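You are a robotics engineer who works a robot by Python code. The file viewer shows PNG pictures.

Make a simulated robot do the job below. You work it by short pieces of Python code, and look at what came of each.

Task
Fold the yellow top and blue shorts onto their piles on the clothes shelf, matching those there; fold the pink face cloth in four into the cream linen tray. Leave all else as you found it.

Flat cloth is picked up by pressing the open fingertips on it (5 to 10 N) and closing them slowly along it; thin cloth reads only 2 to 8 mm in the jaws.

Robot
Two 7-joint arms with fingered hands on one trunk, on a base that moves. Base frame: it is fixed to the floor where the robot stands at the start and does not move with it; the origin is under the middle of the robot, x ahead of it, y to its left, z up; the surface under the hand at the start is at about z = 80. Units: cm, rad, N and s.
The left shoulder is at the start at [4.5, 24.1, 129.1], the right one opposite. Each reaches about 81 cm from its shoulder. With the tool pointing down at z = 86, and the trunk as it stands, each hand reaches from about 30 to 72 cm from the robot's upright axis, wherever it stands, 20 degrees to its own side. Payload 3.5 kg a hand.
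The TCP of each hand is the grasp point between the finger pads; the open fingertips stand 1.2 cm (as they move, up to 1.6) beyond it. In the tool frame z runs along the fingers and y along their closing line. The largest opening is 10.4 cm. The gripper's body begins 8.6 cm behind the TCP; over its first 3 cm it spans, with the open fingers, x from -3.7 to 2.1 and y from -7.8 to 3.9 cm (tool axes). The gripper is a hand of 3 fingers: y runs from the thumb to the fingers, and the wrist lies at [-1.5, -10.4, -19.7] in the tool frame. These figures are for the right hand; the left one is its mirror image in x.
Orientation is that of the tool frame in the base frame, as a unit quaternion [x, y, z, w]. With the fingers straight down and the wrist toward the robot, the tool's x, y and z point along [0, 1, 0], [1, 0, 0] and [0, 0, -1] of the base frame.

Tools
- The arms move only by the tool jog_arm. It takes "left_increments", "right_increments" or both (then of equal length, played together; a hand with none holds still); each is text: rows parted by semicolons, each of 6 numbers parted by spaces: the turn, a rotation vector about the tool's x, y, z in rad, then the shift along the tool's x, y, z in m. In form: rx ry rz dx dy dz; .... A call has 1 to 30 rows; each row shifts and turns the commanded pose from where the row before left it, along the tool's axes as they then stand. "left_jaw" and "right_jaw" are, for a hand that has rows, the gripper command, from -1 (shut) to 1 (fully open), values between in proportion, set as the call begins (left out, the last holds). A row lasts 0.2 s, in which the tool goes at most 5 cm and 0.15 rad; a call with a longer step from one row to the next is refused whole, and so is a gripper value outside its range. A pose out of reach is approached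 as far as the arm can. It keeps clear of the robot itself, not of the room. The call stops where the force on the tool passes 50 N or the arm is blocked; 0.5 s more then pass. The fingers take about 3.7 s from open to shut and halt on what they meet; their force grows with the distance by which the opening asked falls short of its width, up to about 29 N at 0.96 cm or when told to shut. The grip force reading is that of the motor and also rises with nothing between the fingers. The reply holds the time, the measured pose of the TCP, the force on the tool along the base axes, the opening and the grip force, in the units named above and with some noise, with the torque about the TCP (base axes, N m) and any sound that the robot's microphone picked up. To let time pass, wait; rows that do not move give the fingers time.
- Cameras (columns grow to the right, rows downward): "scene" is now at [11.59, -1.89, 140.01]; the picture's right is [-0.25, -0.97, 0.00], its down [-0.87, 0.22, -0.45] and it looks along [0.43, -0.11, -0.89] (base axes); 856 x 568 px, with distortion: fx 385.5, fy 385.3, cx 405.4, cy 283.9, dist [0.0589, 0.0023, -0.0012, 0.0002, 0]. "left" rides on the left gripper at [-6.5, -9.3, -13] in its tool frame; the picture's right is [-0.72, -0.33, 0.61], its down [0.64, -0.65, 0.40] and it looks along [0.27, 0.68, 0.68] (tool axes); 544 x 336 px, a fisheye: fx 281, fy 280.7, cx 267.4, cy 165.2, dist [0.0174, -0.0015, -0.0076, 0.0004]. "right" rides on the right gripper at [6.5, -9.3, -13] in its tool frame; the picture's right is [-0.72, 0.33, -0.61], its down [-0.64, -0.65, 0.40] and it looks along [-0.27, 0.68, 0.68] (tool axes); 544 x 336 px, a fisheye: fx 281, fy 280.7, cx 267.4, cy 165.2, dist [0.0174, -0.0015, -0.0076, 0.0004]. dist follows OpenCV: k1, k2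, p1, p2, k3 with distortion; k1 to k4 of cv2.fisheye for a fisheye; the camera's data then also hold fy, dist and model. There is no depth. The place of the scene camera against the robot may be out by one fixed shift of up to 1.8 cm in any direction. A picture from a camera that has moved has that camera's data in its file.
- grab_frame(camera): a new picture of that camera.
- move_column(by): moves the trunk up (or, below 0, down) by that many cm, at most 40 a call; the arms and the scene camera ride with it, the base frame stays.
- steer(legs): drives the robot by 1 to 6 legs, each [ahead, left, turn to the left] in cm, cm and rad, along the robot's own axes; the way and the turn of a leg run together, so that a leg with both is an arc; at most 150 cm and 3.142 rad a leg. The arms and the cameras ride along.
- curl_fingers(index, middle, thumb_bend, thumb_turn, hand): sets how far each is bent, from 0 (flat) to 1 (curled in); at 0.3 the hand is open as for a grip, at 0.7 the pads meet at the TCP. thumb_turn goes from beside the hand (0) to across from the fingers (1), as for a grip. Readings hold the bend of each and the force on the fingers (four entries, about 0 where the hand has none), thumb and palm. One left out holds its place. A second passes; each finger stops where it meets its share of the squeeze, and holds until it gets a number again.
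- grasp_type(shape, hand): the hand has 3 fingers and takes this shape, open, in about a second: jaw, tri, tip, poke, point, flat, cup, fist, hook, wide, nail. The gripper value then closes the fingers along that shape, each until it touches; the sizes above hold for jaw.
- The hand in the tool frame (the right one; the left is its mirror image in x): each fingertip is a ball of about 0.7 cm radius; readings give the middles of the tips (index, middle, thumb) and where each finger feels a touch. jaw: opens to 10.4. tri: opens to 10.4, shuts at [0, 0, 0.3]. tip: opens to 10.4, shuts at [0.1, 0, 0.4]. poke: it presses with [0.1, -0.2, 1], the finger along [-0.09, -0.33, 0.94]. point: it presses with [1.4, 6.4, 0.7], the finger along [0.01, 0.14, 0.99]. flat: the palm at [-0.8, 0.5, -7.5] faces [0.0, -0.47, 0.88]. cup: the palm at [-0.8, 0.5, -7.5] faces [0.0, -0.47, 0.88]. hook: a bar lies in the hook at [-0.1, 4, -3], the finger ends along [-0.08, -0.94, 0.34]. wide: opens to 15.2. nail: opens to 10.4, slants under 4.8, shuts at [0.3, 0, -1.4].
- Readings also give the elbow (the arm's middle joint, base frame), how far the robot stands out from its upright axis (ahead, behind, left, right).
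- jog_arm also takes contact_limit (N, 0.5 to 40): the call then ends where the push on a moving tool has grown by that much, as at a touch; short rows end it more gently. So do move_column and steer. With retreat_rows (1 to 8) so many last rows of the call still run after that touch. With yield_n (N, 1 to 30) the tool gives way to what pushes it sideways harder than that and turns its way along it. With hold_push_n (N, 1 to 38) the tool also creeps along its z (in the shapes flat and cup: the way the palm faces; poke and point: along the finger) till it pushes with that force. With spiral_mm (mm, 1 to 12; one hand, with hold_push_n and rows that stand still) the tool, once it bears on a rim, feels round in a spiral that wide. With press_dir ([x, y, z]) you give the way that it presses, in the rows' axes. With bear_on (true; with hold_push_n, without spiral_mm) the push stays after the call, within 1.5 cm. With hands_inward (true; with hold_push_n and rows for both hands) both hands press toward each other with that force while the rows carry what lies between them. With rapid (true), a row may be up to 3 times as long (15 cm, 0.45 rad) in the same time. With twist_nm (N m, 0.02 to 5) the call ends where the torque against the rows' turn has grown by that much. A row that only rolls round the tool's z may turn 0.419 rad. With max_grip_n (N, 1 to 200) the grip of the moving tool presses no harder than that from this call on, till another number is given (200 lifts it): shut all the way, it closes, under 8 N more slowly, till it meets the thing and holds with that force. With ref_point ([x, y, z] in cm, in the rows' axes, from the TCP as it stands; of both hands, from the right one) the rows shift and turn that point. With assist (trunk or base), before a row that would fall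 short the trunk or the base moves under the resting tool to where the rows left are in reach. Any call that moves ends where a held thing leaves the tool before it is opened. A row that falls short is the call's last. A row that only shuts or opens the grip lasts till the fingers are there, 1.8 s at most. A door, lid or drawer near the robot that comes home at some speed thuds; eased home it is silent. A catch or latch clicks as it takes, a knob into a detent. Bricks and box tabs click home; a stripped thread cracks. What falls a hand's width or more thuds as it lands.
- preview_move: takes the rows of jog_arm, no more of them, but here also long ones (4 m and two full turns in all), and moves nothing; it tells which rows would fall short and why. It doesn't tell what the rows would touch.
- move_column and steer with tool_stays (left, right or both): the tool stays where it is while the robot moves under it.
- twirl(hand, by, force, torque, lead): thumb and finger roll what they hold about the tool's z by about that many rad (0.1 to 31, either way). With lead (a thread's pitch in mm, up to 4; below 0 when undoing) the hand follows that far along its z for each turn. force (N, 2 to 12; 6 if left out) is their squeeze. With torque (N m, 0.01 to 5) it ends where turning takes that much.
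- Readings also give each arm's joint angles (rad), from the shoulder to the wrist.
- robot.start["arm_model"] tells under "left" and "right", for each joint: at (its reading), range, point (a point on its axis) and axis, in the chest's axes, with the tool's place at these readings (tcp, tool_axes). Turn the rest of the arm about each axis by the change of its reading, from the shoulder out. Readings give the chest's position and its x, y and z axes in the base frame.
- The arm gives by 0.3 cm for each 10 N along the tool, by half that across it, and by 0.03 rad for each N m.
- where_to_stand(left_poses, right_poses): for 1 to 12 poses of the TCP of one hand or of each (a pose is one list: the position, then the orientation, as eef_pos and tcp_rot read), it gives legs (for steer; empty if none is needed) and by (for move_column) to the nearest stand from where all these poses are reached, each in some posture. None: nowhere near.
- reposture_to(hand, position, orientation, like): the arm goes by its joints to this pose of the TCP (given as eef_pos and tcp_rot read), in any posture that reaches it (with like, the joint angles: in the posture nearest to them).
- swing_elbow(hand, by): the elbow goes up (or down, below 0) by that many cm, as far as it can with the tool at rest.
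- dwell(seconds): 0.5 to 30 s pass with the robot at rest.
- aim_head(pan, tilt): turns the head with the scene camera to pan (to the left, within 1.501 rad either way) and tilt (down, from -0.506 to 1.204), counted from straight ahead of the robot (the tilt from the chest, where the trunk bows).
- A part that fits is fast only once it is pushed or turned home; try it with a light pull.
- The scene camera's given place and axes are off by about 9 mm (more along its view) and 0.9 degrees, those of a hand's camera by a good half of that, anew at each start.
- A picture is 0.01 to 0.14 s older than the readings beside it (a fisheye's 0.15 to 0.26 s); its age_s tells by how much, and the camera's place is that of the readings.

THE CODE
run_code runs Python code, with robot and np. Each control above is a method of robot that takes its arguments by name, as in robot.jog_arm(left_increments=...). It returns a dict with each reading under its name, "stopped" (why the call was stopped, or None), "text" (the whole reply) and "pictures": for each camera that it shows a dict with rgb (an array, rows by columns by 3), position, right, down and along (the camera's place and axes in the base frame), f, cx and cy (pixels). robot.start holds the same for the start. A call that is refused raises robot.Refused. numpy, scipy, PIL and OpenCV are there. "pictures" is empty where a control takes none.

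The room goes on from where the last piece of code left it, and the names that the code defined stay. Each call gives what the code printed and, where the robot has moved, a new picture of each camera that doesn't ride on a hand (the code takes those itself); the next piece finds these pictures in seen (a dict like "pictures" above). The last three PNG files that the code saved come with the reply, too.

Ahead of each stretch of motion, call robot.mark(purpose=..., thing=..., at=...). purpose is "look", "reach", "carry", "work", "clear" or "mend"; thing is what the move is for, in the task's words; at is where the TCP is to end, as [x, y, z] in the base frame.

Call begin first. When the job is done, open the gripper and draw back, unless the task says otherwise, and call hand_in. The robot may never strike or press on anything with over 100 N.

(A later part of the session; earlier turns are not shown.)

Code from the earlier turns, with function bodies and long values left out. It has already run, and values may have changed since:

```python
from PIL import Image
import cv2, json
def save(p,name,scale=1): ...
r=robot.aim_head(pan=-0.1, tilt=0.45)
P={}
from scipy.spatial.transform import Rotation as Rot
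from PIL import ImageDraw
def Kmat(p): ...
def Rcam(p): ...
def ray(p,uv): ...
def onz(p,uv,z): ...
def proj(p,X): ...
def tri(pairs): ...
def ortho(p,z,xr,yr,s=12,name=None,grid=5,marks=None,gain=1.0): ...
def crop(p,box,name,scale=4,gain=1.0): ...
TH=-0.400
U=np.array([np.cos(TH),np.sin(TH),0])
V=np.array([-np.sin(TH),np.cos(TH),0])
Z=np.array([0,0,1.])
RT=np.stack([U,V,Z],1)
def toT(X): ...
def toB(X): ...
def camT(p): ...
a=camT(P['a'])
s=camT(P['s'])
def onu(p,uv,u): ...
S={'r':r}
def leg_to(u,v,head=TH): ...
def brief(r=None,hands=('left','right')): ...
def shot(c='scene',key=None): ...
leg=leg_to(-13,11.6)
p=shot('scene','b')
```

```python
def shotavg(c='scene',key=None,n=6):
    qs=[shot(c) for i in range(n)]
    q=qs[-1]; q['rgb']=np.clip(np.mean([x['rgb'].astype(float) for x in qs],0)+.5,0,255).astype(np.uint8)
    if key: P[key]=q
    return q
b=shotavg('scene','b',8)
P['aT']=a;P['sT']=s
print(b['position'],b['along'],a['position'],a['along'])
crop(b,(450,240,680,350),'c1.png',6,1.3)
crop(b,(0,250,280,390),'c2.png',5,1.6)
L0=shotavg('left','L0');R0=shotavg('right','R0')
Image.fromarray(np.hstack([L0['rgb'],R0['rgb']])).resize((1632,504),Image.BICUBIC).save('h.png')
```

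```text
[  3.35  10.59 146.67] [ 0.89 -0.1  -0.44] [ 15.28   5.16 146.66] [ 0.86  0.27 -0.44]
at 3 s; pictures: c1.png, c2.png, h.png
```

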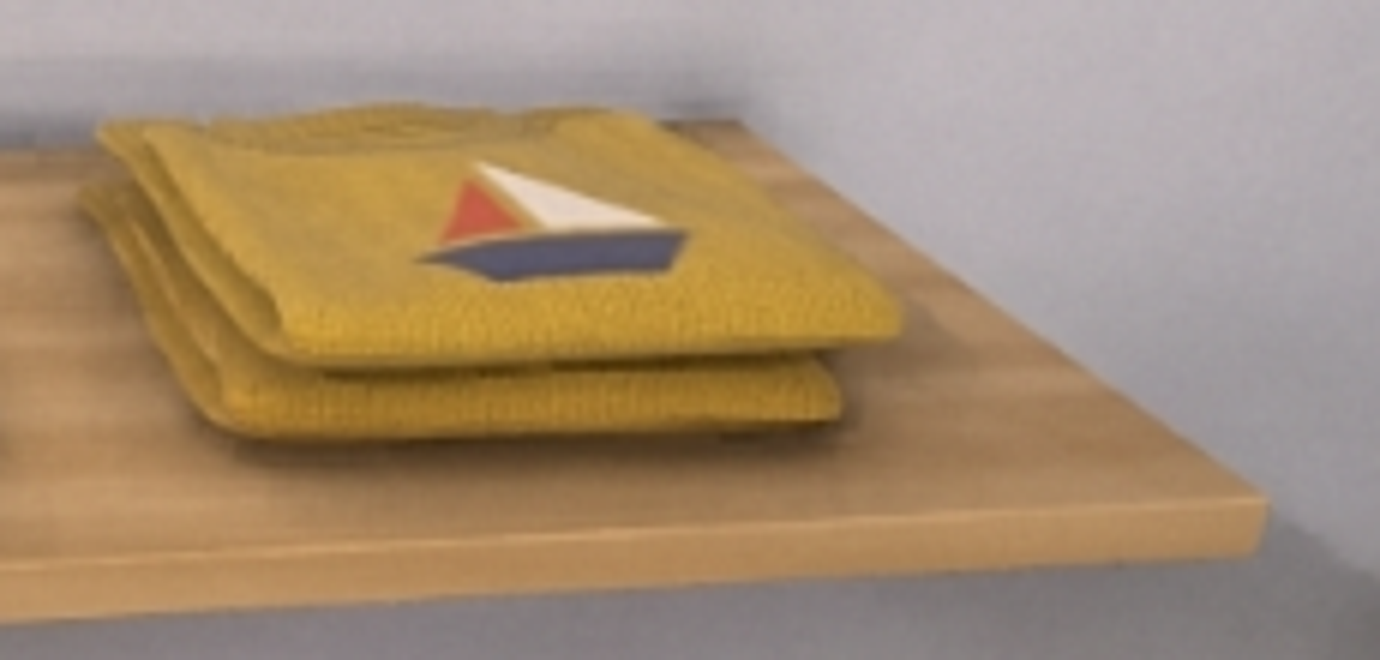

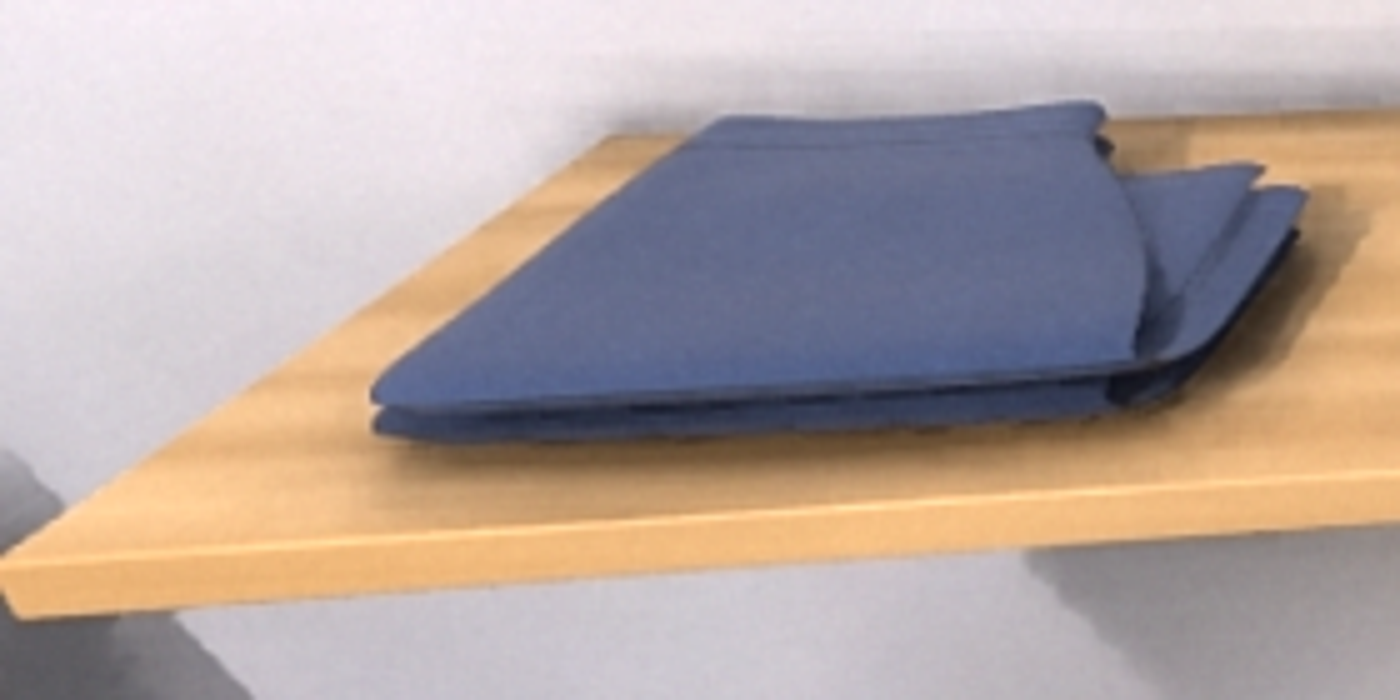

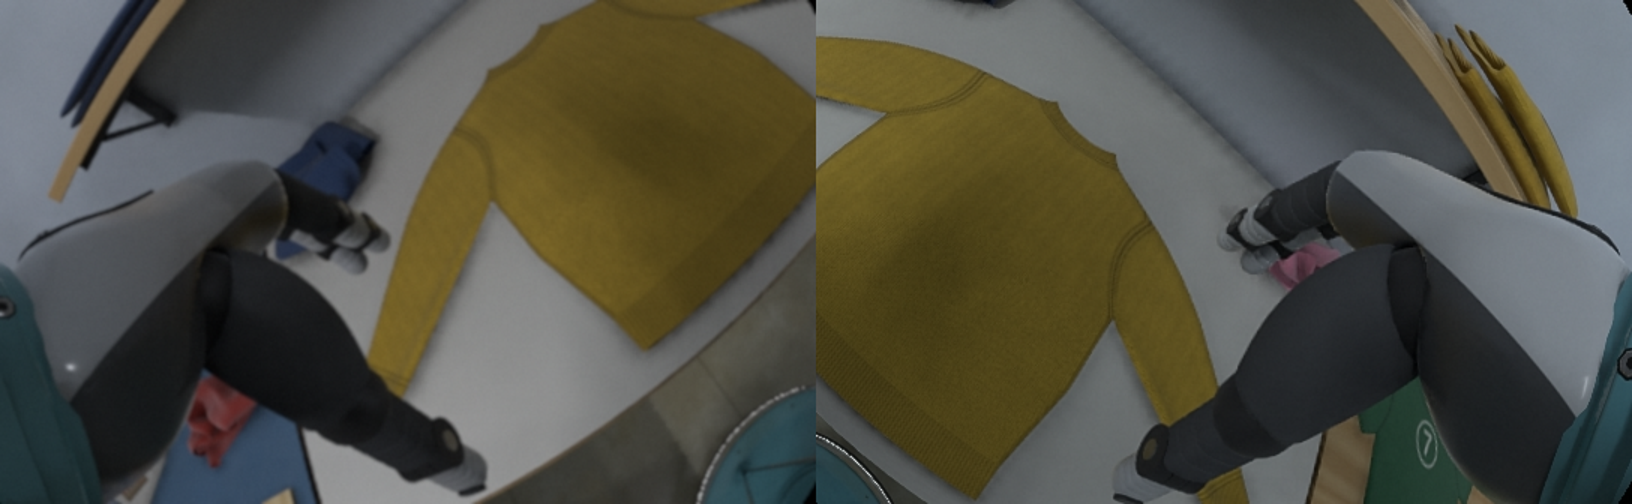

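```python
from scipy.optimize import least_squares
def mk(pos,right,down,along,like):
    q={k:like[k] for k in ['f','fy','cx','cy','dist','model']}
    q.update(position=toT(pos),right=toT(right),down=toT(down),along=toT(along)); return q
Ls=mk([27,12.33,111.91],[-0.327,-0.7192,-0.6131],[-0.653,0.6409,-0.4036],[0.6832,0.2683,-0.6792],L0)
Rs=mk([35.31,-9.05,116.21],[0.3271,-0.7192,0.613],[-0.6512,-0.6416,-0.4054],[0.6848,-0.2666,-0.6782],R0)
views={'s':(s,'scene',0),'a':(a,'scene',0),'b':(b,'scene',1),'Ls':(Ls,'left',0),'Rs':(Rs,'right',0),'L0':(L0,'left',1),'R0':(R0,'right',1)}
def px(x,y,k,ox=0,oy=0): return ((x+.5)/k-.5+ox,(y+.5)/k-.5+oy)
obs={
'colL':{'s':px(746,388,2),'b':px(692,932,2),'a':px(840,1034,2),'L0':px(489,70,1.5),'R0':px(1056-816,101,1.5),'Ls':px(623,38,1.5),'Rs':px(268,237,1.5)},
'colR':{'s':px(848,401,2),'b':px(791,922,2),'L0':px(542,25,1.5),'R0':px(1116-816,154,1.5),'Ls':px(697,8,1.5),'Rs':px(317,318,1.5)},
'pitL':{'s':px(585,526,2),'L0':px(493,200,1.5),'R0':px(886-816,113,1.5),'Ls':px(586,189,1.5),'Rs':px(67,199,1.5)},
'pitR':{'s':px(946,575,2),'L0':px(697,18,1.5),'R0':px(1113-816,318,1.5)},
'hemL':{'s':px(532,774,2),'L0':px(646,351,1.5),'Ls':px(675,421,1.5)},
'hemR':{'s':px(897,831,2),'R0':px(978-816,500,1.5)},
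'cufLo':{'s':px(270,583,2),'Ls':px(385,346,1.5)},
'cufLi':{'s':px(286,628,2),'Ls':px(410,375,1.5)},
'tBL':{'s':px(384,201,2),'a':px(543,791,2),'b':px(308,832,2),'Ls':px(344,105,1.5)},
'tBR':{'a':px(1495,1024,2),'b':px(1114,770,2)},
'shBL':{'a':px(528,103,6,170,250),'b':px(612,137,5,0,250)},
'shFL':{'a':px(284,669,2),'b':px(-3,569,5,0,250),'L0':px(52,195,1.5)},
'shBR':{'a':px(1120,252,5,590,290),'b':px(742,120,6,450,240)},
'sail':{'a':px(663,280,5,590,290),'b':px(475,160,6,450,240)},
'hullL':{'a':px(545,403,5,590,290),'b':px(413,261,6,450,240)},
'hullR':{'a':px(1025,462,5,590,290),'b':px(688,231,6,450,240)},
'ytBL':{'a':px(133,123,5,590,290),'b':px(97,127,6,450,240)},
'ytFL':{'a':px(325,470,5,590,290),'b':px(290,340,6,450,240)},
'ybFR':{'a':px(1282,775,5,590,290),'b':px(843,410,6,450,240)},
'ybFL':{'a':px(232,520,5,590,290),'b':px(225,400,6,450,240)},
'bsFL':{'a':px(143,400,6,170,250),'b':px(371,397,5,0,250)},
'bsBL':{'a':px(600,110,6,170,250),'b':px(722,117,5,0,250)},
'bsBR':{'a':px(972,160,6,170,250),'b':px(1103,106,5,0,250)},
'bsH1':{'a':px(1110,275,6,170,250),'b':px(1267,166,5,0,250)},
'bsH2':{'a':px(1147,318,6,170,250),'b':px(1309,191,5,0,250)},
'bsFR':{'a':px(858,520,6,170,250),'b':px(1136,355,5,0,250)},
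}
def tipw(r,h,i): return toT(np.array(r[h+'_eef_pos'])+Rot.from_quat(r[h+'_tcp_rot']).apply(r[h+'_fingertips'][i]))
known=[('s',tipw(robot.start,'right',2),px(896,399,2)),('s',tipw(robot.start,'left',2),px(283,708,2))]
def corr(p,c,shift=None):
    q=dict(p); R0_=Rcam(p); Rn=R0_@Rot.from_rotvec(c[:3]).as_matrix()
    q['position']=np.array(p['position'])+R0_@c[3:6]+(0 if shift is None else shift)
    q['right'],q['down'],q['along']=Rn[:,0],Rn[:,1],Rn[:,2]; return q
names=list(obs)
X0=np.array([tri([(views[v][0],uv) for v,uv in obs[n].items()])[0] for n in names])
def cams(x):
    C={'scene':x[0:6],'left':x[6:12],'right':x[12:18]}; out={}
    for v,(p,c,st) in views.items():
        q=corr(p,C[c],x[18:21] if c=='scene' else None)
        if st==0:
            Rz=Rot.from_rotvec([0,0,x[23]]).as_matrix()
            q['position']=Rz@q['position']+[x[21],x[22],0]
            for k in ['right','down','along']: q[k]=Rz@q[k]
        out[v]=q
    return out
def res(x):
    C=cams(x); X=x[24:].reshape(-1,3); R_=[]
    for n,Xi in zip(names,X):
        for v,uv in obs[n].items(): R_+=list((proj(C[v],Xi)[0]-uv)/0.8)
    Rz=Rot.from_rotvec([0,0,x[23]]).as_matrix()
    for v,Xi,uv in known: R_+=list((proj(C[v],Rz@Xi+[x[21],x[22],0])[0]-uv)/2)
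    R_+=list(x[0:3]/0.01)+list(x[3:6]/0.6)+list(x[6:9]/0.006)+list(x[9:12]/0.3)+list(x[12:15]/0.006)+list(x[15:18]/0.3)+list(x[18:21]/0.7)+list(x[21:23]/0.5)+[x[23]/0.01]
    zs=X[:8,2]; R_+=list((zs-zs.mean())/0.2)
    return np.array(R_)
sol=least_squares(res,np.r_[np.zeros(24),X0.ravel()],loss='soft_l1')
x=sol.x; np.set_printoptions(precision=3); print(x[:24].reshape(-1,3)); np.set_printoptions(precision=2)
C=cams(x)
for n,Xi in zip(names,x[24:].reshape(-1,3)): print(n,Xi,[round(float(np.linalg.norm(proj(C[v],Xi)[0]-uv)),1) for v,uv in obs[n].items()])
for v,Xi,uv in known: print(proj(C[v],Xi),uv)
CAL={'scene':x[0:6].copy(),'left':x[6:12].copy(),'right':x[12:18].copy(),'shift':x[18:21].copy()}
```

```text
[[ 0.018  0.002 -0.002]
 [ 1.311  0.185  1.258]
 [ 0.006  0.011 -0.013]
 [-0.474 -0.572 -0.624]
 [ 0.002  0.005  0.001]
 [ 0.344 -0.282 -0.316]
 [ 0.623 -0.106 -1.683]
 [-0.406  0.229  0.001]]
colL [57.61 14.38 82.91] [0.4, 0.4, 1.5, 0.4, 0.7, 0.9, 0.7]
colR [57.44  5.15 83.02] [0.4, 0.3, 0.4, 0.4, 0.2, 0.5]
pitL [41.32 24.55 82.92] [0.1, 0.6, 0.5, 0.1, 0.4]
pitR [40.92 -4.71 83.42] [0.7, 0.3, 0.6]
hemL [21.59 22.52 82.73] [0.2, 0.4, 0.6]
hemR [21.33 -2.72 84.45] [0.6, 0.5]
cufLo [29.81 40.48 90.  ] [1.7, 0.7]
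cufLi [  3.62 -16.67 131.15] [1741.2, 1784.1]
tBL [76.33 55.87 82.02] [0.3, 1.6, 0.6, 0.9]
tBR [ 77.93 -36.98  80.78] [0.2, 0.3]
shBL [ 77.9   54.35 114.12] [0.8, 0.5]
shFL [ 51.76  54.35 113.94] [0.4, 0.7, 0.8]
shBR [ 78.58 -34.92 113.96] [0.3, 1.1]
sail [ 62.53 -18.01 119.69] [0.1, 0.1]
hullL [ 58.36 -14.89 118.65] [0.3, 0.6]
hullR [ 57.49 -21.7  119.64] [0.2, 0.4]
ytBL [ 72.58 -10.02 116.93] [0.5, 0.9]
ytFL [ 55.51 -10.55 117.96] [0.2, 0.3]
ybFR [ 55.58 -25.7  115.15] [0.1, 0.2]
ybFL [ 55.62  -9.25 116.23] [0.4, 0.9]
bsFL [ 54.29  47.17 116.73] [0.2, 0.2]
bsBL [ 72.35  47.32 116.99] [0.4, 0.3]
bsBR [ 73.43  35.46 116.47] [0.4, 0.4]
bsH1 [ 67.46  28.37 116.52] [0.3, 0.3]
bsH2 [ 66.19  26.78 116.11] [0.3, 0.3]
bsFR [ 54.82  28.81 116.47] [0.1, 0.1]
[[451.74 196.31]] (447.75, 199.25)
[[146.25 350.41]] (141.25, 353.75)
at 3 s; pictures: none, as the robot has not moved
```

```python
for i in range(10): X0[i]=onz(views[list(obs[names[i]])[0]][0],list(obs[names[i]].values())[0],80)[0]
sol=least_squares(res,np.r_[np.zeros(24),X0.ravel()],loss='soft_l1')
x=sol.x; np.set_printoptions(precision=3); print(sol.cost, x[:24].reshape(-1,3)); np.set_printoptions(precision=2)
C=cams(x)
for n,Xi in zip(names,x[24:].reshape(-1,3)): print(n,Xi,[round(float(np.linalg.norm(proj(C[v],Xi)[0]-uv)),1) for v,uv in obs[n].items()])
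for v,Xi,uv in known: print(proj(C[v],Xi),proj(s,Xi),uv)
CAL={'scene':x[0:6].copy(),'left':x[6:12].copy(),'right':x[12:18].copy(),'shift':x[18:21].copy()}
```

```text
17.952271698537665 [[ 0.014  0.005  0.001]
 [ 0.883  0.143  1.454]
 [ 0.002  0.005 -0.004]
 [-0.209 -0.317 -0.169]
 [-0.001  0.007  0.001]
 [ 0.132 -0.15   0.462]
 [ 0.368 -0.546 -1.305]
 [-0.134  0.133  0.001]]
colL [58.96 14.42 81.15] [0.3, 0.4, 0.2, 0.4, 0.4, 0.9, 0.6]
colR [58.89  4.88 81.13] [0.4, 0.4, 0.5, 0.4, 0.8, 0.8]
pitL [42.26 24.95 81.17] [0.1, 0.1, 0.4, 0.2, 0.4]
pitR [42.02 -5.36 81.25] [0.6, 0.4, 0.3]
hemL [21.81 22.88 81.17] [0.1, 0.2, 0.1]
hemR [21.66 -3.31 81.22] [0.4, 0.4]
cufLo [33.48 47.57 81.19] [0.2, 0.2]
cufLi [30.   44.63 81.19] [0.3, 0.3]
tBL [78.06 56.78 80.48] [0.5, 1.0, 0.7, 2.1]
tBR [ 78.54 -37.97  79.81] [0.2, 0.4]
shBL [ 77.03  53.34 114.67] [0.2, 0.2]
shFL [ 52.44  54.78 113.73] [0.1, 0.2, 0.3]
shBR [ 80.41 -36.58 113.01] [0.3, 1.1]
sail [ 63.35 -18.75 119.31] [0.1, 0.3]
hullL [ 59.09 -15.53 118.28] [0.2, 0.4]
hullR [ 58.68 -22.81 118.99] [0.1, 0.3]
ytBL [ 70.74  -9.87 117.81] [0.0, 0.0]
ytFL [ 56.03 -11.03 117.7 ] [0.3, 0.5]
ybFR [ 56.5  -26.79 114.49] [0.1, 0.1]
ybFL [ 56.11  -9.69 115.96] [0.3, 0.6]
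bsFL [ 54.52  47.06 116.84] [0.2, 0.2]
bsBL [ 71.98  46.71 117.32] [0.1, 0.1]
bsBR [ 72.77  34.82 116.9 ] [0.1, 0.1]
bsH1 [ 67.15  27.96 116.81] [0.1, 0.2]
bsH2 [ 65.94  26.41 116.37] [0.2, 0.2]
bsFR [ 54.97  28.64 116.57] [0.0, 0.0]
[[449.06 196.34]] [[459.47 200.88]] (447.75, 199.25)
[[144.6  350.99]] [[177.67 346.22]] (141.25, 353.75)
at 3 s; pictures: none, as the robot has not moved
```

```python
def shot(c='scene',key=None):
    p=robot.grab_frame(camera=c)['pictures'][c]
    q0=camT(p); q=corr(q0,CAL[c],CAL['shift'] if c=='scene' else None)
    q['raw']={k:v for k,v in q0.items() if k!='rgb'}; q['cam']=c; q['state']={k:v for k,v in S['r'].items() if k not in('pictures','text')}
    if key: P[key]=q
    return q
ortho(C['s'],81.1,(12,82),(-45,62),12,'o0.png',gain=1.2)
ortho(C['b'],118,(48,82),(-40,58),14,'o1.png',gain=1.3)
AM=robot.start['arm_model']
def fk(h,q):
    m=AM[h]; R_=np.eye(3); t=np.zeros(3); pts=[];axs=[]
    for i in range(7):
        p0=np.array(m['point'][i]);a0=np.array(m['axis'][i]);a0=a0/np.linalg.norm(a0)
        pw=R_@p0+t; aw=R_@a0; pts.append(pw);axs.append(aw)
        Ri=Rot.from_rotvec(aw*(q[i]-m['at'][i])).as_matrix()
        R_=Ri@R_; t=Ri@(t-pw)+pw
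    Tm=np.array(m['tool_axes']).T
    return R_@np.array(m['tcp'])+t, R_@Tm, np.array(pts), np.array(axs)
def chestT(r=None):
    r=r or S['r']; return toT(r['chest position']), RT.T@np.array(r['chest axes']).T
for h in ['left','right']:
    p_,R_,pts,axs=fk(h,S['r'][h+'_joint angles']); c0,Rc=chestT()
    print(c0+Rc@p_, toT(S['r'][h+'_eef_pos'])); print((pts@Rc.T+c0))
    print(R_.T@(pts[6]-p_), R_.T@(pts[5]-p_), R_.T@axs[6])
```

```text
[23.78 30.49 98.9 ] [23.73 30.46 98.87]
[[ -8.15  29.21 129.13]
 [ -8.1   35.91 129.13]
 [ -8.    37.65 120.26]
 [ -4.97  40.96  99.43]
 [  2.39  37.96 104.34]
 [ 13.34  32.08 118.63]
 [ 16.66  32.07 114.23]]
[  1.51  -7.14 -15.33] [  1.5  -10.45 -19.73] [-0.  -0.6 -0.8]
[ 31.81  -3.89 103.35] [ 31.8   -3.9  103.32]
[[ -8.37  -5.49 129.15]
 [ -8.41 -12.19 129.16]
 [ -4.61 -14.81 121.37]
 [  6.72 -19.72 104.01]
 [ 13.07 -15.07 109.09]
 [ 21.34  -5.34 123.07]
 [ 24.65  -5.36 118.68]]
[ -1.51  -7.13 -15.33] [ -1.5  -10.44 -19.73] [0.  0.6 0.8]
at 3 s; pictures: o0.png, o1.png
```

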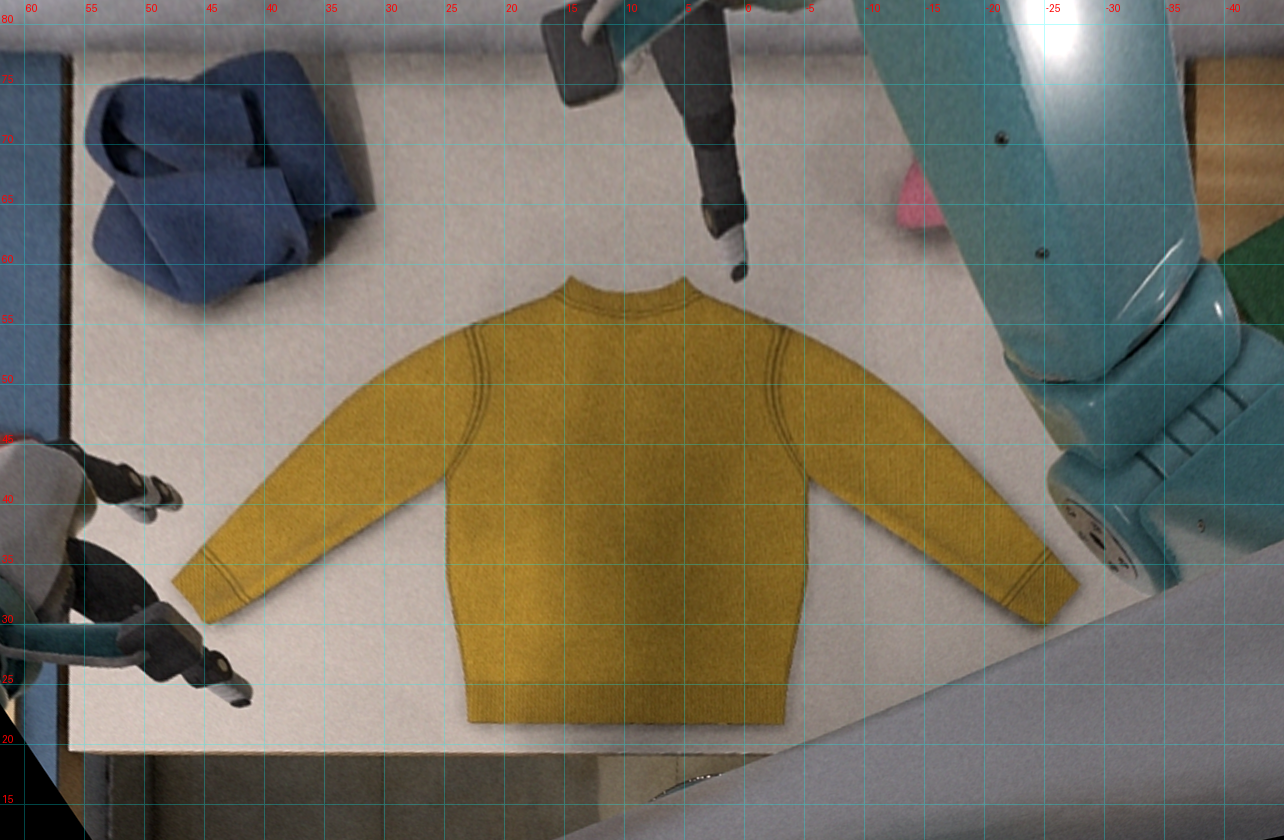

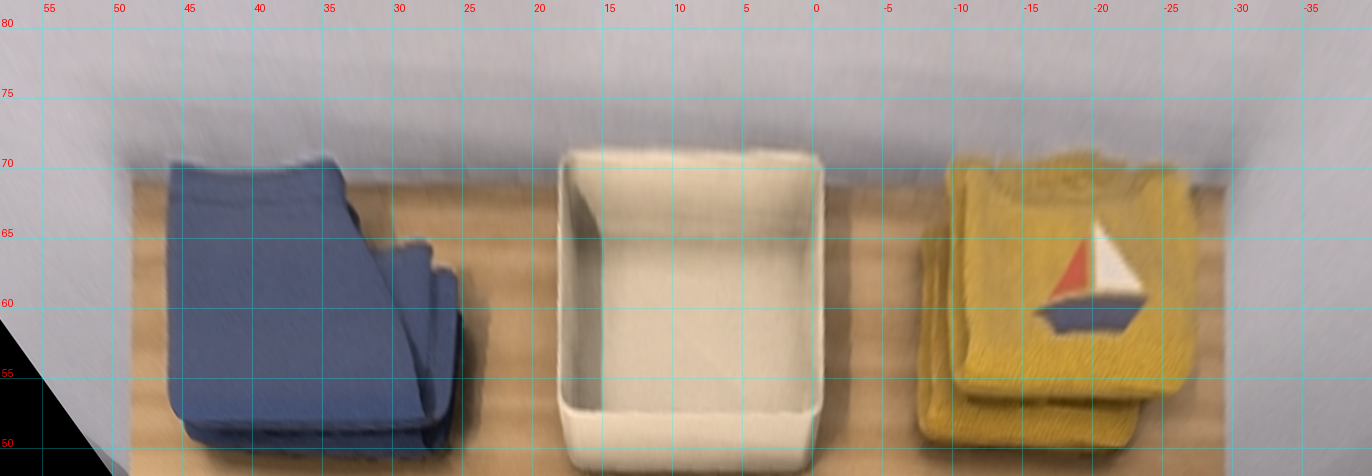

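```python
from scipy.interpolate import PchipInterpolator, CubicSpline
from scipy.spatial.transform import Slerp, RotationSpline
R00=np.array([[0,1,0],[1,0,0],[0,0,-1.]]).T
def ori(yaw=0,tilt=0,side=0):
    # yaw about vertical (deg, CCW), tilt: fingers swing toward tool +y, side: fingers swing toward tool +x
    return Rot.from_euler('z',yaw,degrees=True).as_matrix()@R00@Rot.from_euler('x',-tilt,degrees=True).as_matrix()@Rot.from_euler('y',side,degrees=True).as_matrix()
def cur(h):
    r=S['r']; return toT(r[h+'_eef_pos']), RT.T@Rot.from_quat(r[h+'_tcp_rot']).as_matrix()
def jaw(w): return float(np.clip(w/10.4*2-1,-1,1))
def dense(h,wps,start=None,bylen=True):
    p0,R0_=start or cur(h); Ps=[p0];Rs_=[R0_]
    for w in wps:
        if isinstance(w,tuple): Ps.append(np.array(w[0],float));Rs_.append(w[1])
        else: Ps.append(np.array(w,float));Rs_.append(Rs_[-1])
    Ps=np.array(Ps);RR=Rot.from_matrix(np.array(Rs_))
    seg=np.maximum(np.maximum(np.linalg.norm(np.diff(Ps,axis=0),axis=1),(RR[:-1].inv()*RR[1:]).magnitude()*30),1e-3)
    return Ps,RR,seg
def sample(Ps,RR,seg,tt):
    k=np.r_[0,np.cumsum(seg)]/seg.sum()
    return PchipInterpolator(k,Ps)(tt), Slerp(k,RR)(np.clip(tt,0,k[-1])).as_matrix()
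def ease(n,e=0.25):
    t=(np.arange(n)+.5)/n; v=np.minimum(1,np.minimum(t,1-t)/e*0.8+0.2) if e>0 else np.ones(n)
    return np.r_[0,np.cumsum(v)]/v.sum()
def torows(Pp,Rr):
    rows=[]
    for i in range(1,len(Pp)):
        rv=Rot.from_matrix(Rr[i-1].T@Rr[i]).as_rotvec(); d=Rr[i-1].T@(Pp[i]-Pp[i-1])/100
        rows.append(np.r_[rv,d])
    return np.array(rows)
def fmt(rows): return '; '.join(' '.join('%.5f'%x for x in r_) for r_ in rows)
def plan(left=None,right=None,speed=18,n=None,sync=False,e=0.25,hold=0,starts=None):
    D={h:dense(h,w,(starts or {}).get(h)) for h,w in (('left',left),('right',right)) if w is not None}
    if sync:
        sg=np.maximum(*[d[2] for d in D.values()]); D={h:(d[0],d[1],sg) for h,d in D.items()}
    if n is None: n=max(2,int(np.ceil(max(d[2].sum() for d in D.values())/(speed*0.2)/(1-e*0.8))))
    while True:
        tt=ease(n,e); out={h:torows(*sample(*d,tt)) for h,d in D.items()}
        if all(np.linalg.norm(r_[:,:3],axis=1).max()<0.148 and np.linalg.norm(r_[:,3:],axis=1).max()<0.049 for r_ in out.values()): break
        n+=1
    if hold: out={h:np.vstack([r_,np.zeros((hold,6))]) for h,r_ in out.items()}
    return out
def prev(pl):
    n=len(next(iter(pl.values())))
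    if n>30:
        k=int(np.ceil(n/30)); new={}
        for h,rows in pl.items():
            o=[]
            for i in range(0,n,k):
                R_=np.eye(3);d=np.zeros(3)
                for r_ in rows[i:i+k]: d=d+R_@r_[3:];R_=R_@Rot.from_rotvec(r_[:3]).as_matrix()
                o.append(np.r_[Rot.from_matrix(R_).as_rotvec(),d])
            new[h]=np.array(o)
        pl=new
    r_=robot.preview_move(**{h+'_increments':fmt(v) for h,v in pl.items()}); print('rows',n,'|',r_['text'][:700]); return r_
def run(pl,lj=None,rj=None,**kw):
    n=len(next(iter(pl.values()))); k=int(np.ceil(n/30)); m=int(np.ceil(n/k))
    for i in range(0,n,m):
        a_={h+'_increments':fmt(v[i:i+m]) for h,v in pl.items()}
        if i==0 and lj is not None: a_['left_jaw']=lj
        if i==0 and rj is not None: a_['right_jaw']=rj
        S['r']=robot.jog_arm(**a_,**kw)
        if S['r']['stopped']: break
    return S['r']
def mark(purpose,thing,at): robot.mark(purpose=purpose,thing=thing,at=[round(float(x),1) for x in toB(at)])
print(ori(0,20), ori(-90))
c0=9.8
pl=plan(left=[([33.3,44.0,86],ori(-58))], right=[([30,-27,98],ori(50))]); prev(pl)
pl=plan(left=[([33.3,44.0,86],ori(-58)),([33.3,44.0,82],ori(-58)),([33.3,18,98],ori(-90)),([33.3,-7,84],ori(-115)),([31,2,90],ori(-90)),([28,11,84],ori(-70))], right=[([30,-27,98],ori(50))]*6,sync=True); prev(pl)
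```

```text
[[ 0.    0.94  0.34]
 [ 1.    0.    0.  ]
 [ 0.    0.34 -0.94]] [[ 1.  0.  0.]
 [ 0. -1.  0.]
 [ 0.  0. -1.]]
rows 11 | every row is in reach
left fingertips at the last pose, as now bent (base frame): [[48.1, 21.7, 85.7], [49.8, 21.8, 85.6], [46.9, 33.3, 85.8]]
right fingertips at the last pose, as now bent (base frame): [[22.0, -33.4, 97.6], [22.9, -34.9, 97.5], [11.9, -39.3, 97.7]]
rows 41 | left hand would fall short: row 14, 15, 16 (row 14: joint 2 at its end (1 is at the shoulder); short by 1.9 cm and 0.017 rad; another posture of the arm reaches the last pose; with assist the robot looks for a place from which the rows are in reach)
left fingertips at the last pose, as now bent (base frame): [[29.1, -6.5, 83.7], [30.8, -6.7, 83.6], [30.3, 5.1, 83.8]]
right fingertips at the last pose, as now bent (base frame): [[22.0, -33.4, 97.7], [22.9, -34.9, 97.6], [11.9, -39.3, 97.8]]
at 3 s; pictures: scene
```

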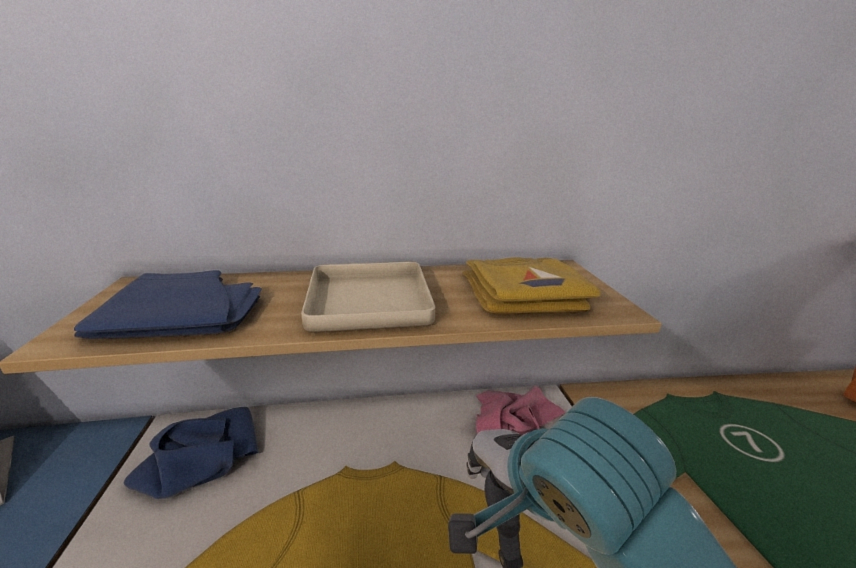

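```python
mark("reach","yellow top",[33.0,44.4,85])
S['r']=robot.aim_head(pan=0.0,tilt=0.87)
pl=plan(left=[([33.0,44.4,85.5],ori(-56))], right=[([31,-26,92],ori(56))],n=13)
run(pl,lj=jaw(3.6),rj=jaw(3.6)); brief(); print(S['r']['left_fingertips'],S['r']['left_joint angles'],S['r']['right_joint angles'])
def tips(h,r=None): return np.array([tipw(r or S['r'],h,i) for i in range(3)])
def overlay(p,pts,name,scale=2,gain=1.2,box=None):
    im=Image.fromarray(np.clip(p['rgb']*float(gain),0,255).astype(np.uint8)); box=box or (0,0,im.width,im.height)
    im=im.crop(box); im=im.resize((int(im.width*scale),int(im.height*scale)),Image.BICUBIC); d=ImageDraw.Draw(im)
    if len(pts):
        for u,v in proj(p,pts):
            u=(u+.5-box[0])*scale;v=(v+.5-box[1])*scale; d.ellipse([u-3,v-3,u+3,v+3],outline=(255,0,0),width=2)
    if name: im.save(name)
    return im
p=shotavg('scene','c',4); overlay(p,np.vstack([tips('left'),tips('right')]),'s1.png')
L=shotavg('left','L1',3); ortho(L,81.1,(22,46),(30,56),30,'o1.png',grid=2,marks=tips('left'),gain=1.4)
ortho(p,81.1,(12,82),(-45,62),12,'o0.png',gain=1.2)
```

```text
t 7.7 stopped: None
left pos [32.96 44.41 85.58] y [ 0.56 -0.83  0.  ] z [-0.   -0.01 -1.  ] F [ 3.41 -0.62 -0.7 ] w 3.67 gf 0.0 elbow [  0.4   52.72 105.4 ]
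right pos [ 31.01 -26.05  92.11] y [0.56 0.83 0.01] z [ 0.  0. -1.] F [-0.09  0.72 -2.1 ] w 3.63 gf 0.0 elbow [ -1.51 -34.19 109.5 ]
base [-12.36  11.54] -0.009 chest [-10.25  11.85 129.28] travel [-38.7, 36.7] head [0.0, 0.867]
[[-0.65, 2.56, 0.34], [1.16, 2.46, 0.43], [-0.04, -2.58, 0.35]] [0.297, 0.602, -0.091, 1.452, 1.154, -1.288, -1.019] [0.276, 0.822, -0.063, 1.555, 1.36, -1.34, -0.976]
Traceback (most recent call last):
  File "code11", line 16, in <module>
    L=shotavg('left','L1',3); ortho(L,81.1,(22,46),(30,56),30,'o1.png',grid=2,marks=tips('left'),gain=1.4)
                              ~~~~~^^^^^^^^^^^^^^^^^^^^^^^^^^^^^^^^^^^^^^^^^^^^^^^^^^^^^^^^^^^^^^^^^^^^^^^
  File "code3", line 47, in ortho
    for m in (marks or []):
              ^^^^^^^^^^^
ValueError: The truth value of an array with more than one element is ambiguous. Use a.any() or a.all()
at 8 s; pictures: scene, s1.png
```

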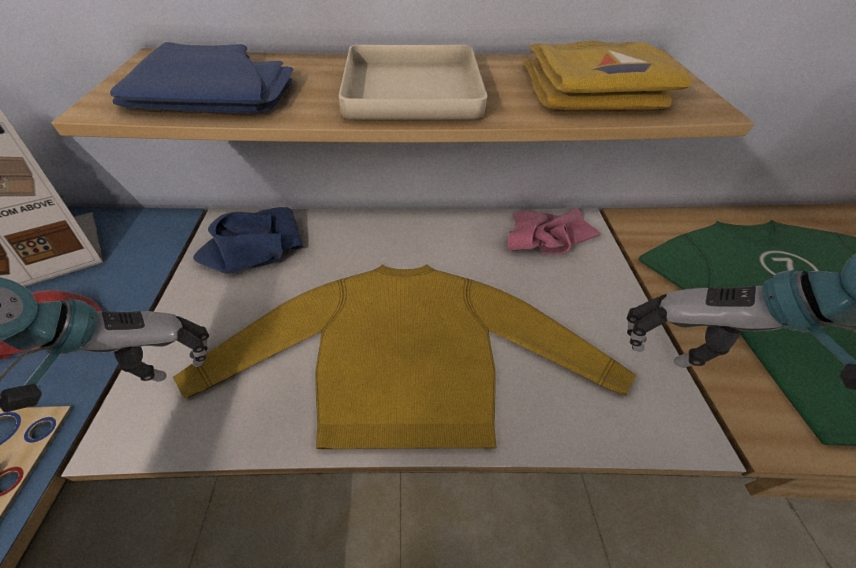

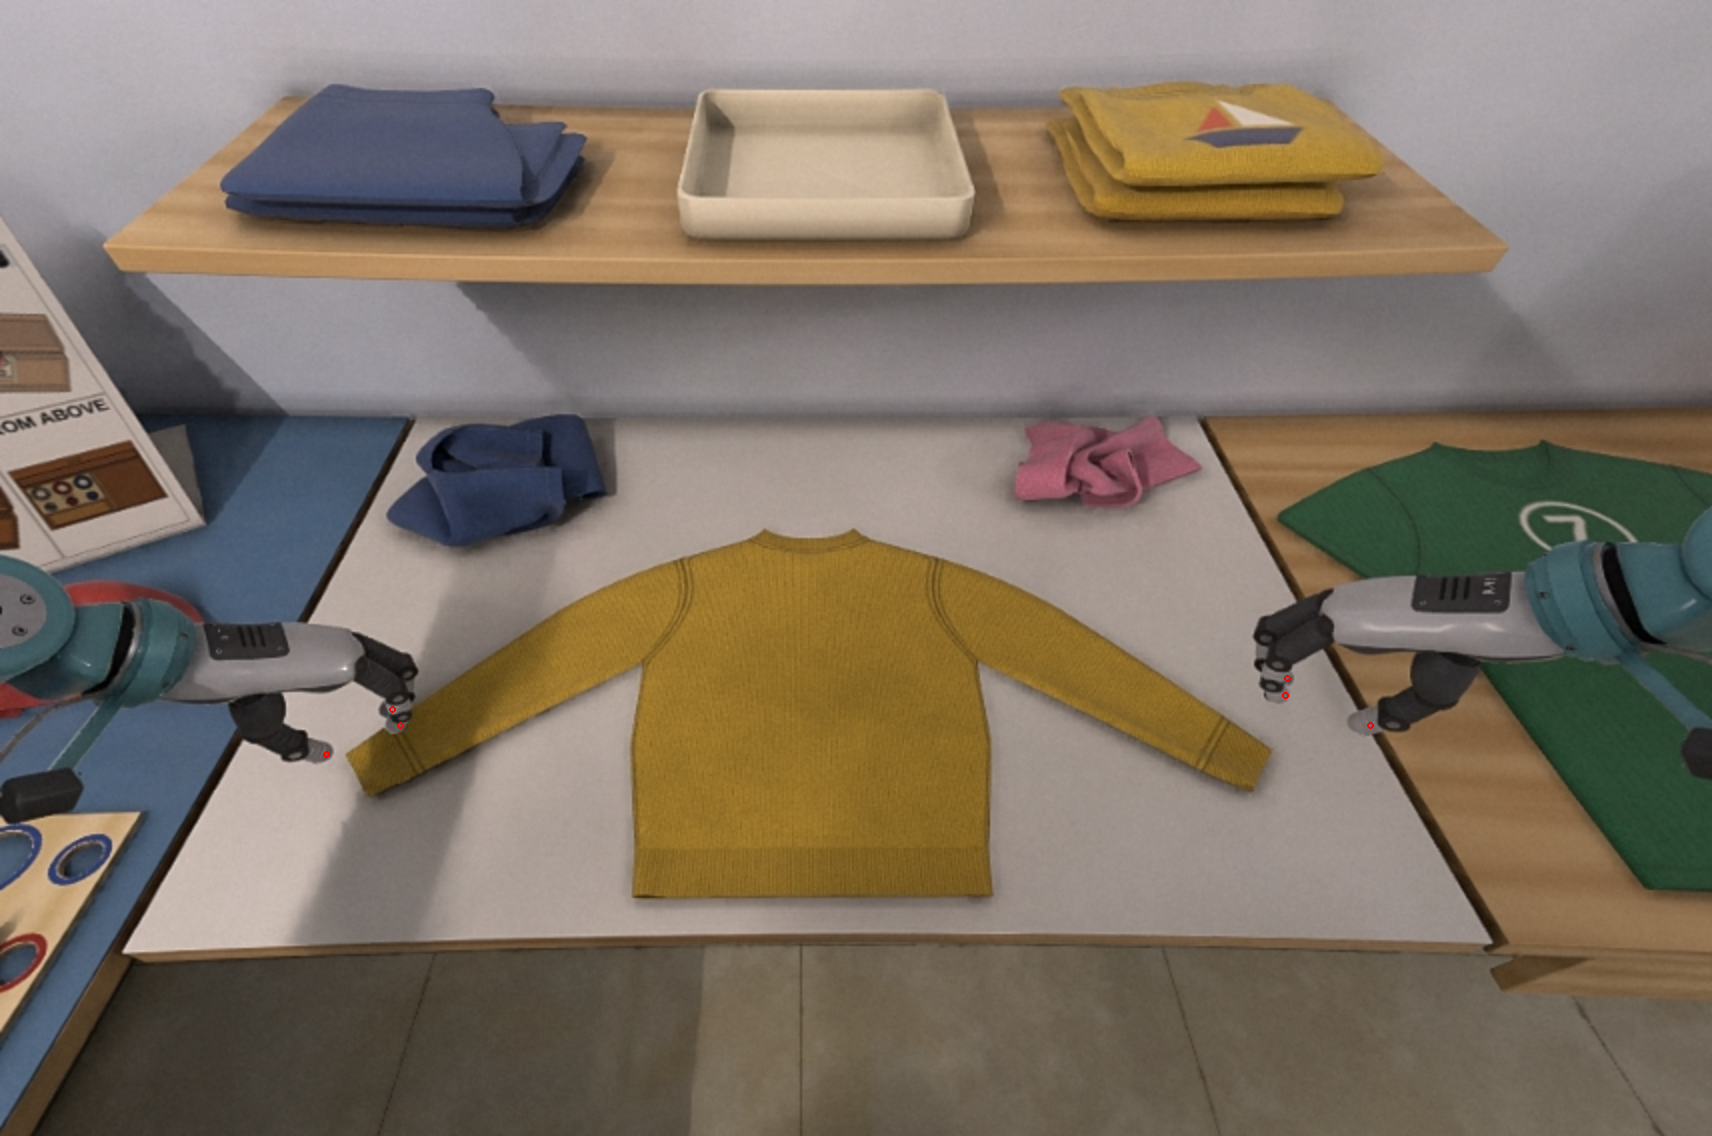

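```python
_ortho=ortho
def ortho(p,z,xr,yr,s=12,name=None,grid=5,marks=None,gain=1.0):
    return _ortho(p,z,xr,yr,s,name,grid,None if marks is None else [list(m) for m in marks],gain)
L=P['L1']; R=shotavg('right','R1',3)
ortho(L,81.1,(22,46),(30,56),25,'a.png',grid=2,marks=tips('left'),gain=1.4)
ortho(R,81.1,(22,46),(-36,-10),25,'b.png',grid=2,marks=tips('right'),gain=1.4)
def hcat(files,name):
    ims=[Image.open(f) if isinstance(f,str) else f for f in files]; W=sum(i.width for i in ims);H=max(i.height for i in ims)
    o=Image.new('RGB',(W,H));x_=0
    for i in ims: o.paste(i,(x_,0));x_+=i.width
    o.save(name)
hcat(['a.png','b.png'],'o1.png')
import os
os.remove('a.png');os.remove('b.png')
hcat([overlay(L,tips('left'),None,1.5,1.4),overlay(R,tips('right'),None,1.5,1.4)],'h.png')
ortho(P['c'],81.1,(12,82),(-45,62),12,'o0.png',gain=1.2)
```

```text
at 8 s; pictures: o1.png, h.png, o0.png
```

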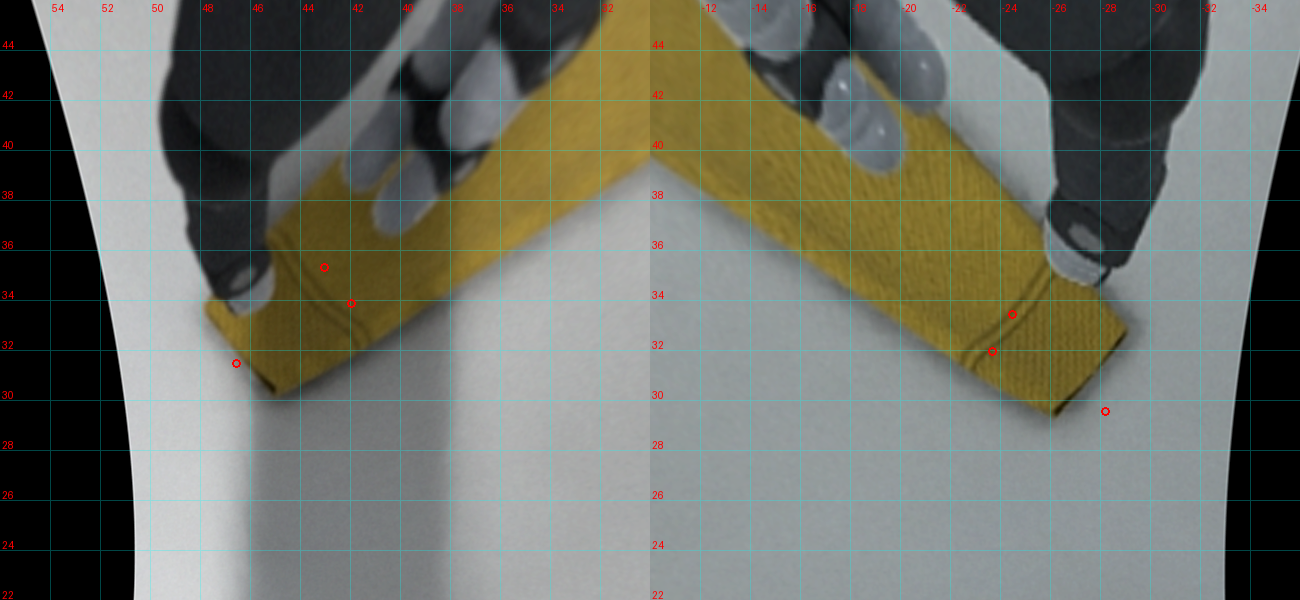

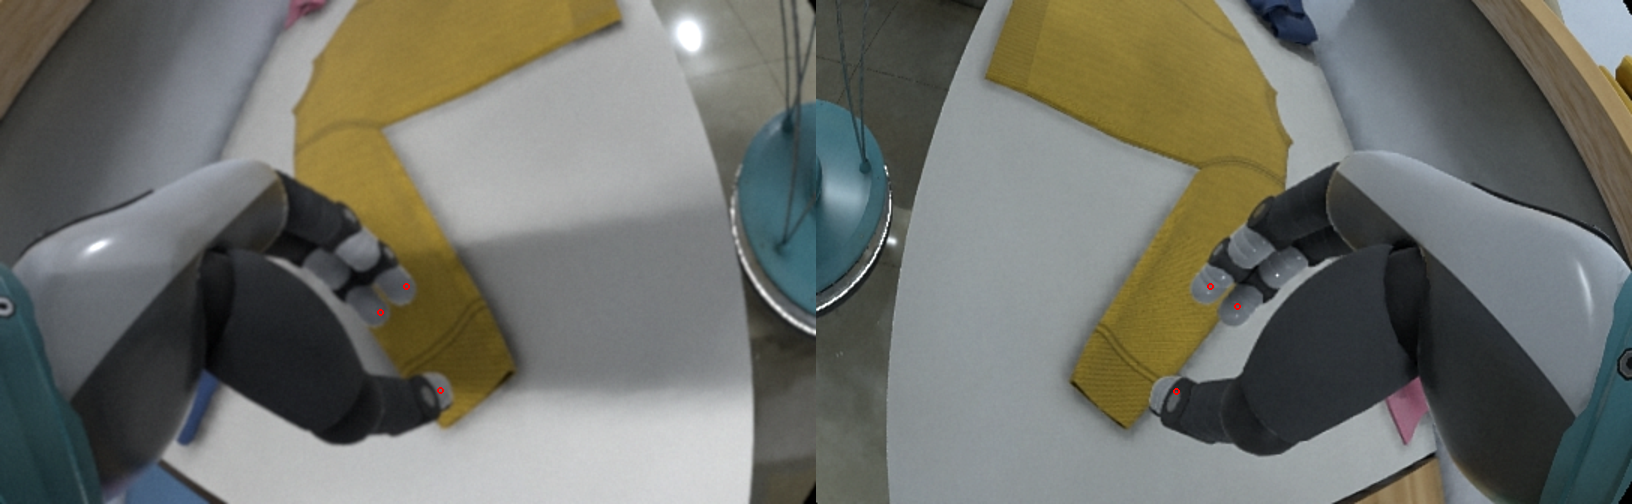

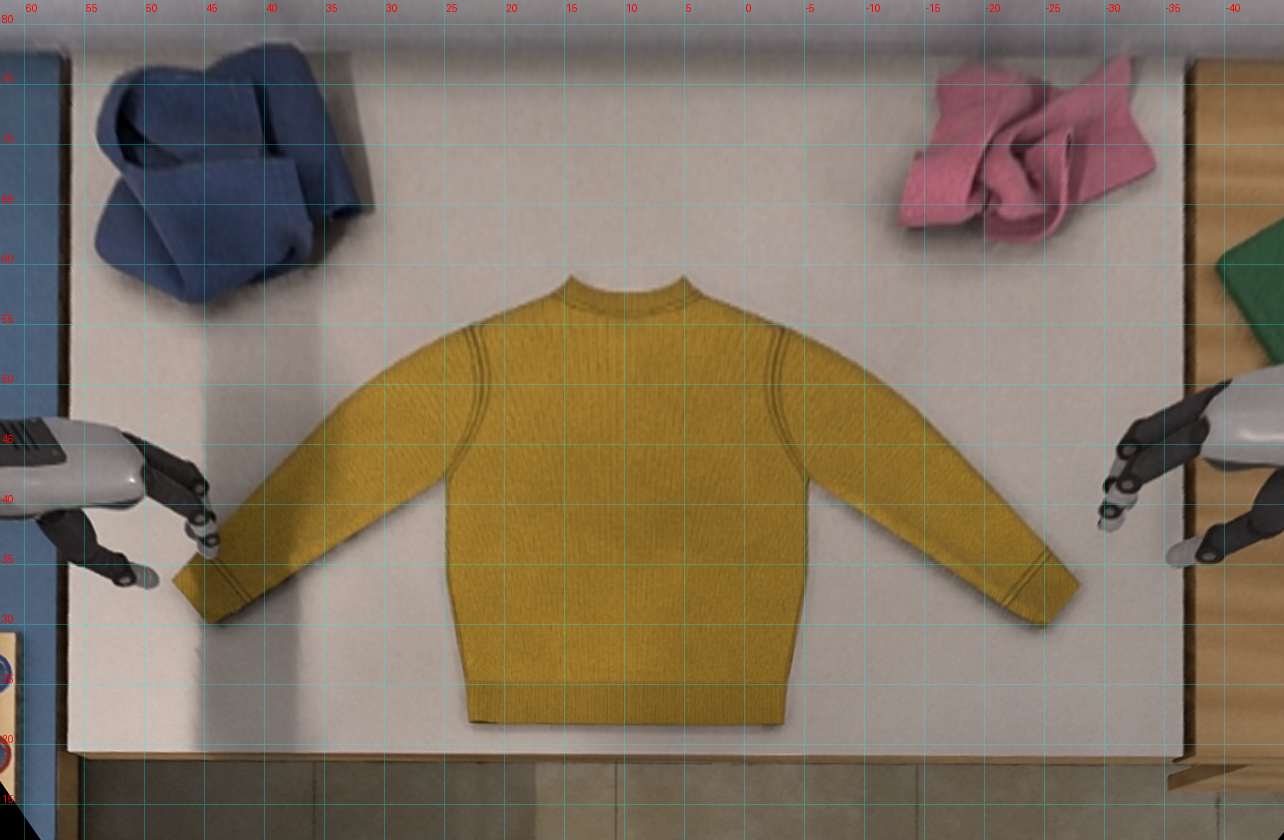

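```python
mark("reach","yellow top",[33.4,43.8,81.5])
pl=plan(left=[[33.4,43.8,82.8]],n=4); run(pl); brief(hands=['left'])
def still(n): return '; '.join(['0 0 0 0 0 0']*n)
S['r']=robot.jog_arm(left_increments=still(7),hold_push_n=6); brief(hands=['left']); print(S['r']['text'][:600]); print(tips('left'))
L=shot('left'); hcat([overlay(L,[],None,1.5,1.4),overlay(shot(),[],None,4,1.2,(100,300,300,426))],'h.png')
```

```text
t 8.8 stopped: None
left pos [33.42 43.77 82.73] y [ 0.56 -0.83  0.  ] z [-0. -0. -1.] F [ 3.28 -0.57 -1.1 ] w 3.67 gf 0.0 elbow [  1.    51.56 104.91]
base [-12.36  11.54] -0.009 chest [-10.25  11.84 129.28] travel [-38.7, 36.7] head [0.0, 0.867]
t 10.8 stopped: None
left pos [33.51 43.77 81.28] y [ 0.56 -0.83  0.  ] z [-0. -0. -1.] F [ 1.61 -1.49  7.9 ] w 3.55 gf 0.0 elbow [  1.33  51.05 104.7 ]
base [-12.37  11.53] -0.009 chest [-10.33  11.8  129.29] travel [-38.7, 36.7] head [0.0, 0.867]
t: 10.8
left_eef_pos: [47.91, 27.26, 81.28]
left_tcp_rot: [0.995, 0.098, -0.001, 0.001]
left_contact_force: [0.9, -2.0, 7.9]
left_mean force: [2.03, -1.74, 1.75]
left_wrist_torque: [0.45, 0.29, -0.08]
left_grip_width: 3.55
left_finger_force: 0.0
left_shape: jaw
left_bend: [0.56, 0.56, 0.57, 1.0]
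left_finger forces: [0.1, 0.0, 0.1, 0.0, 0.0, 0.0]
left_fingertips: [[-0.65, 2.56, 0.34], [1.16, 2.46, 0.43], [-0.04, -2.58, 0.35]]
left_joint angles: [0.323, 0.543, -0.129, 1.297, 1.133, -1.201, -1.122]
left_elbow: [21.1, 46.5, 104.7]
right_eef_pos: [18.36, -36.04, 92.08]
right_tcp_rot: [0.476, 0.879,
[[34.41 41.28 80.95]
 [35.85 42.38 80.85]
 [32.03 45.88 80.93]]
at 11 s; pictures: scene, h.png
```

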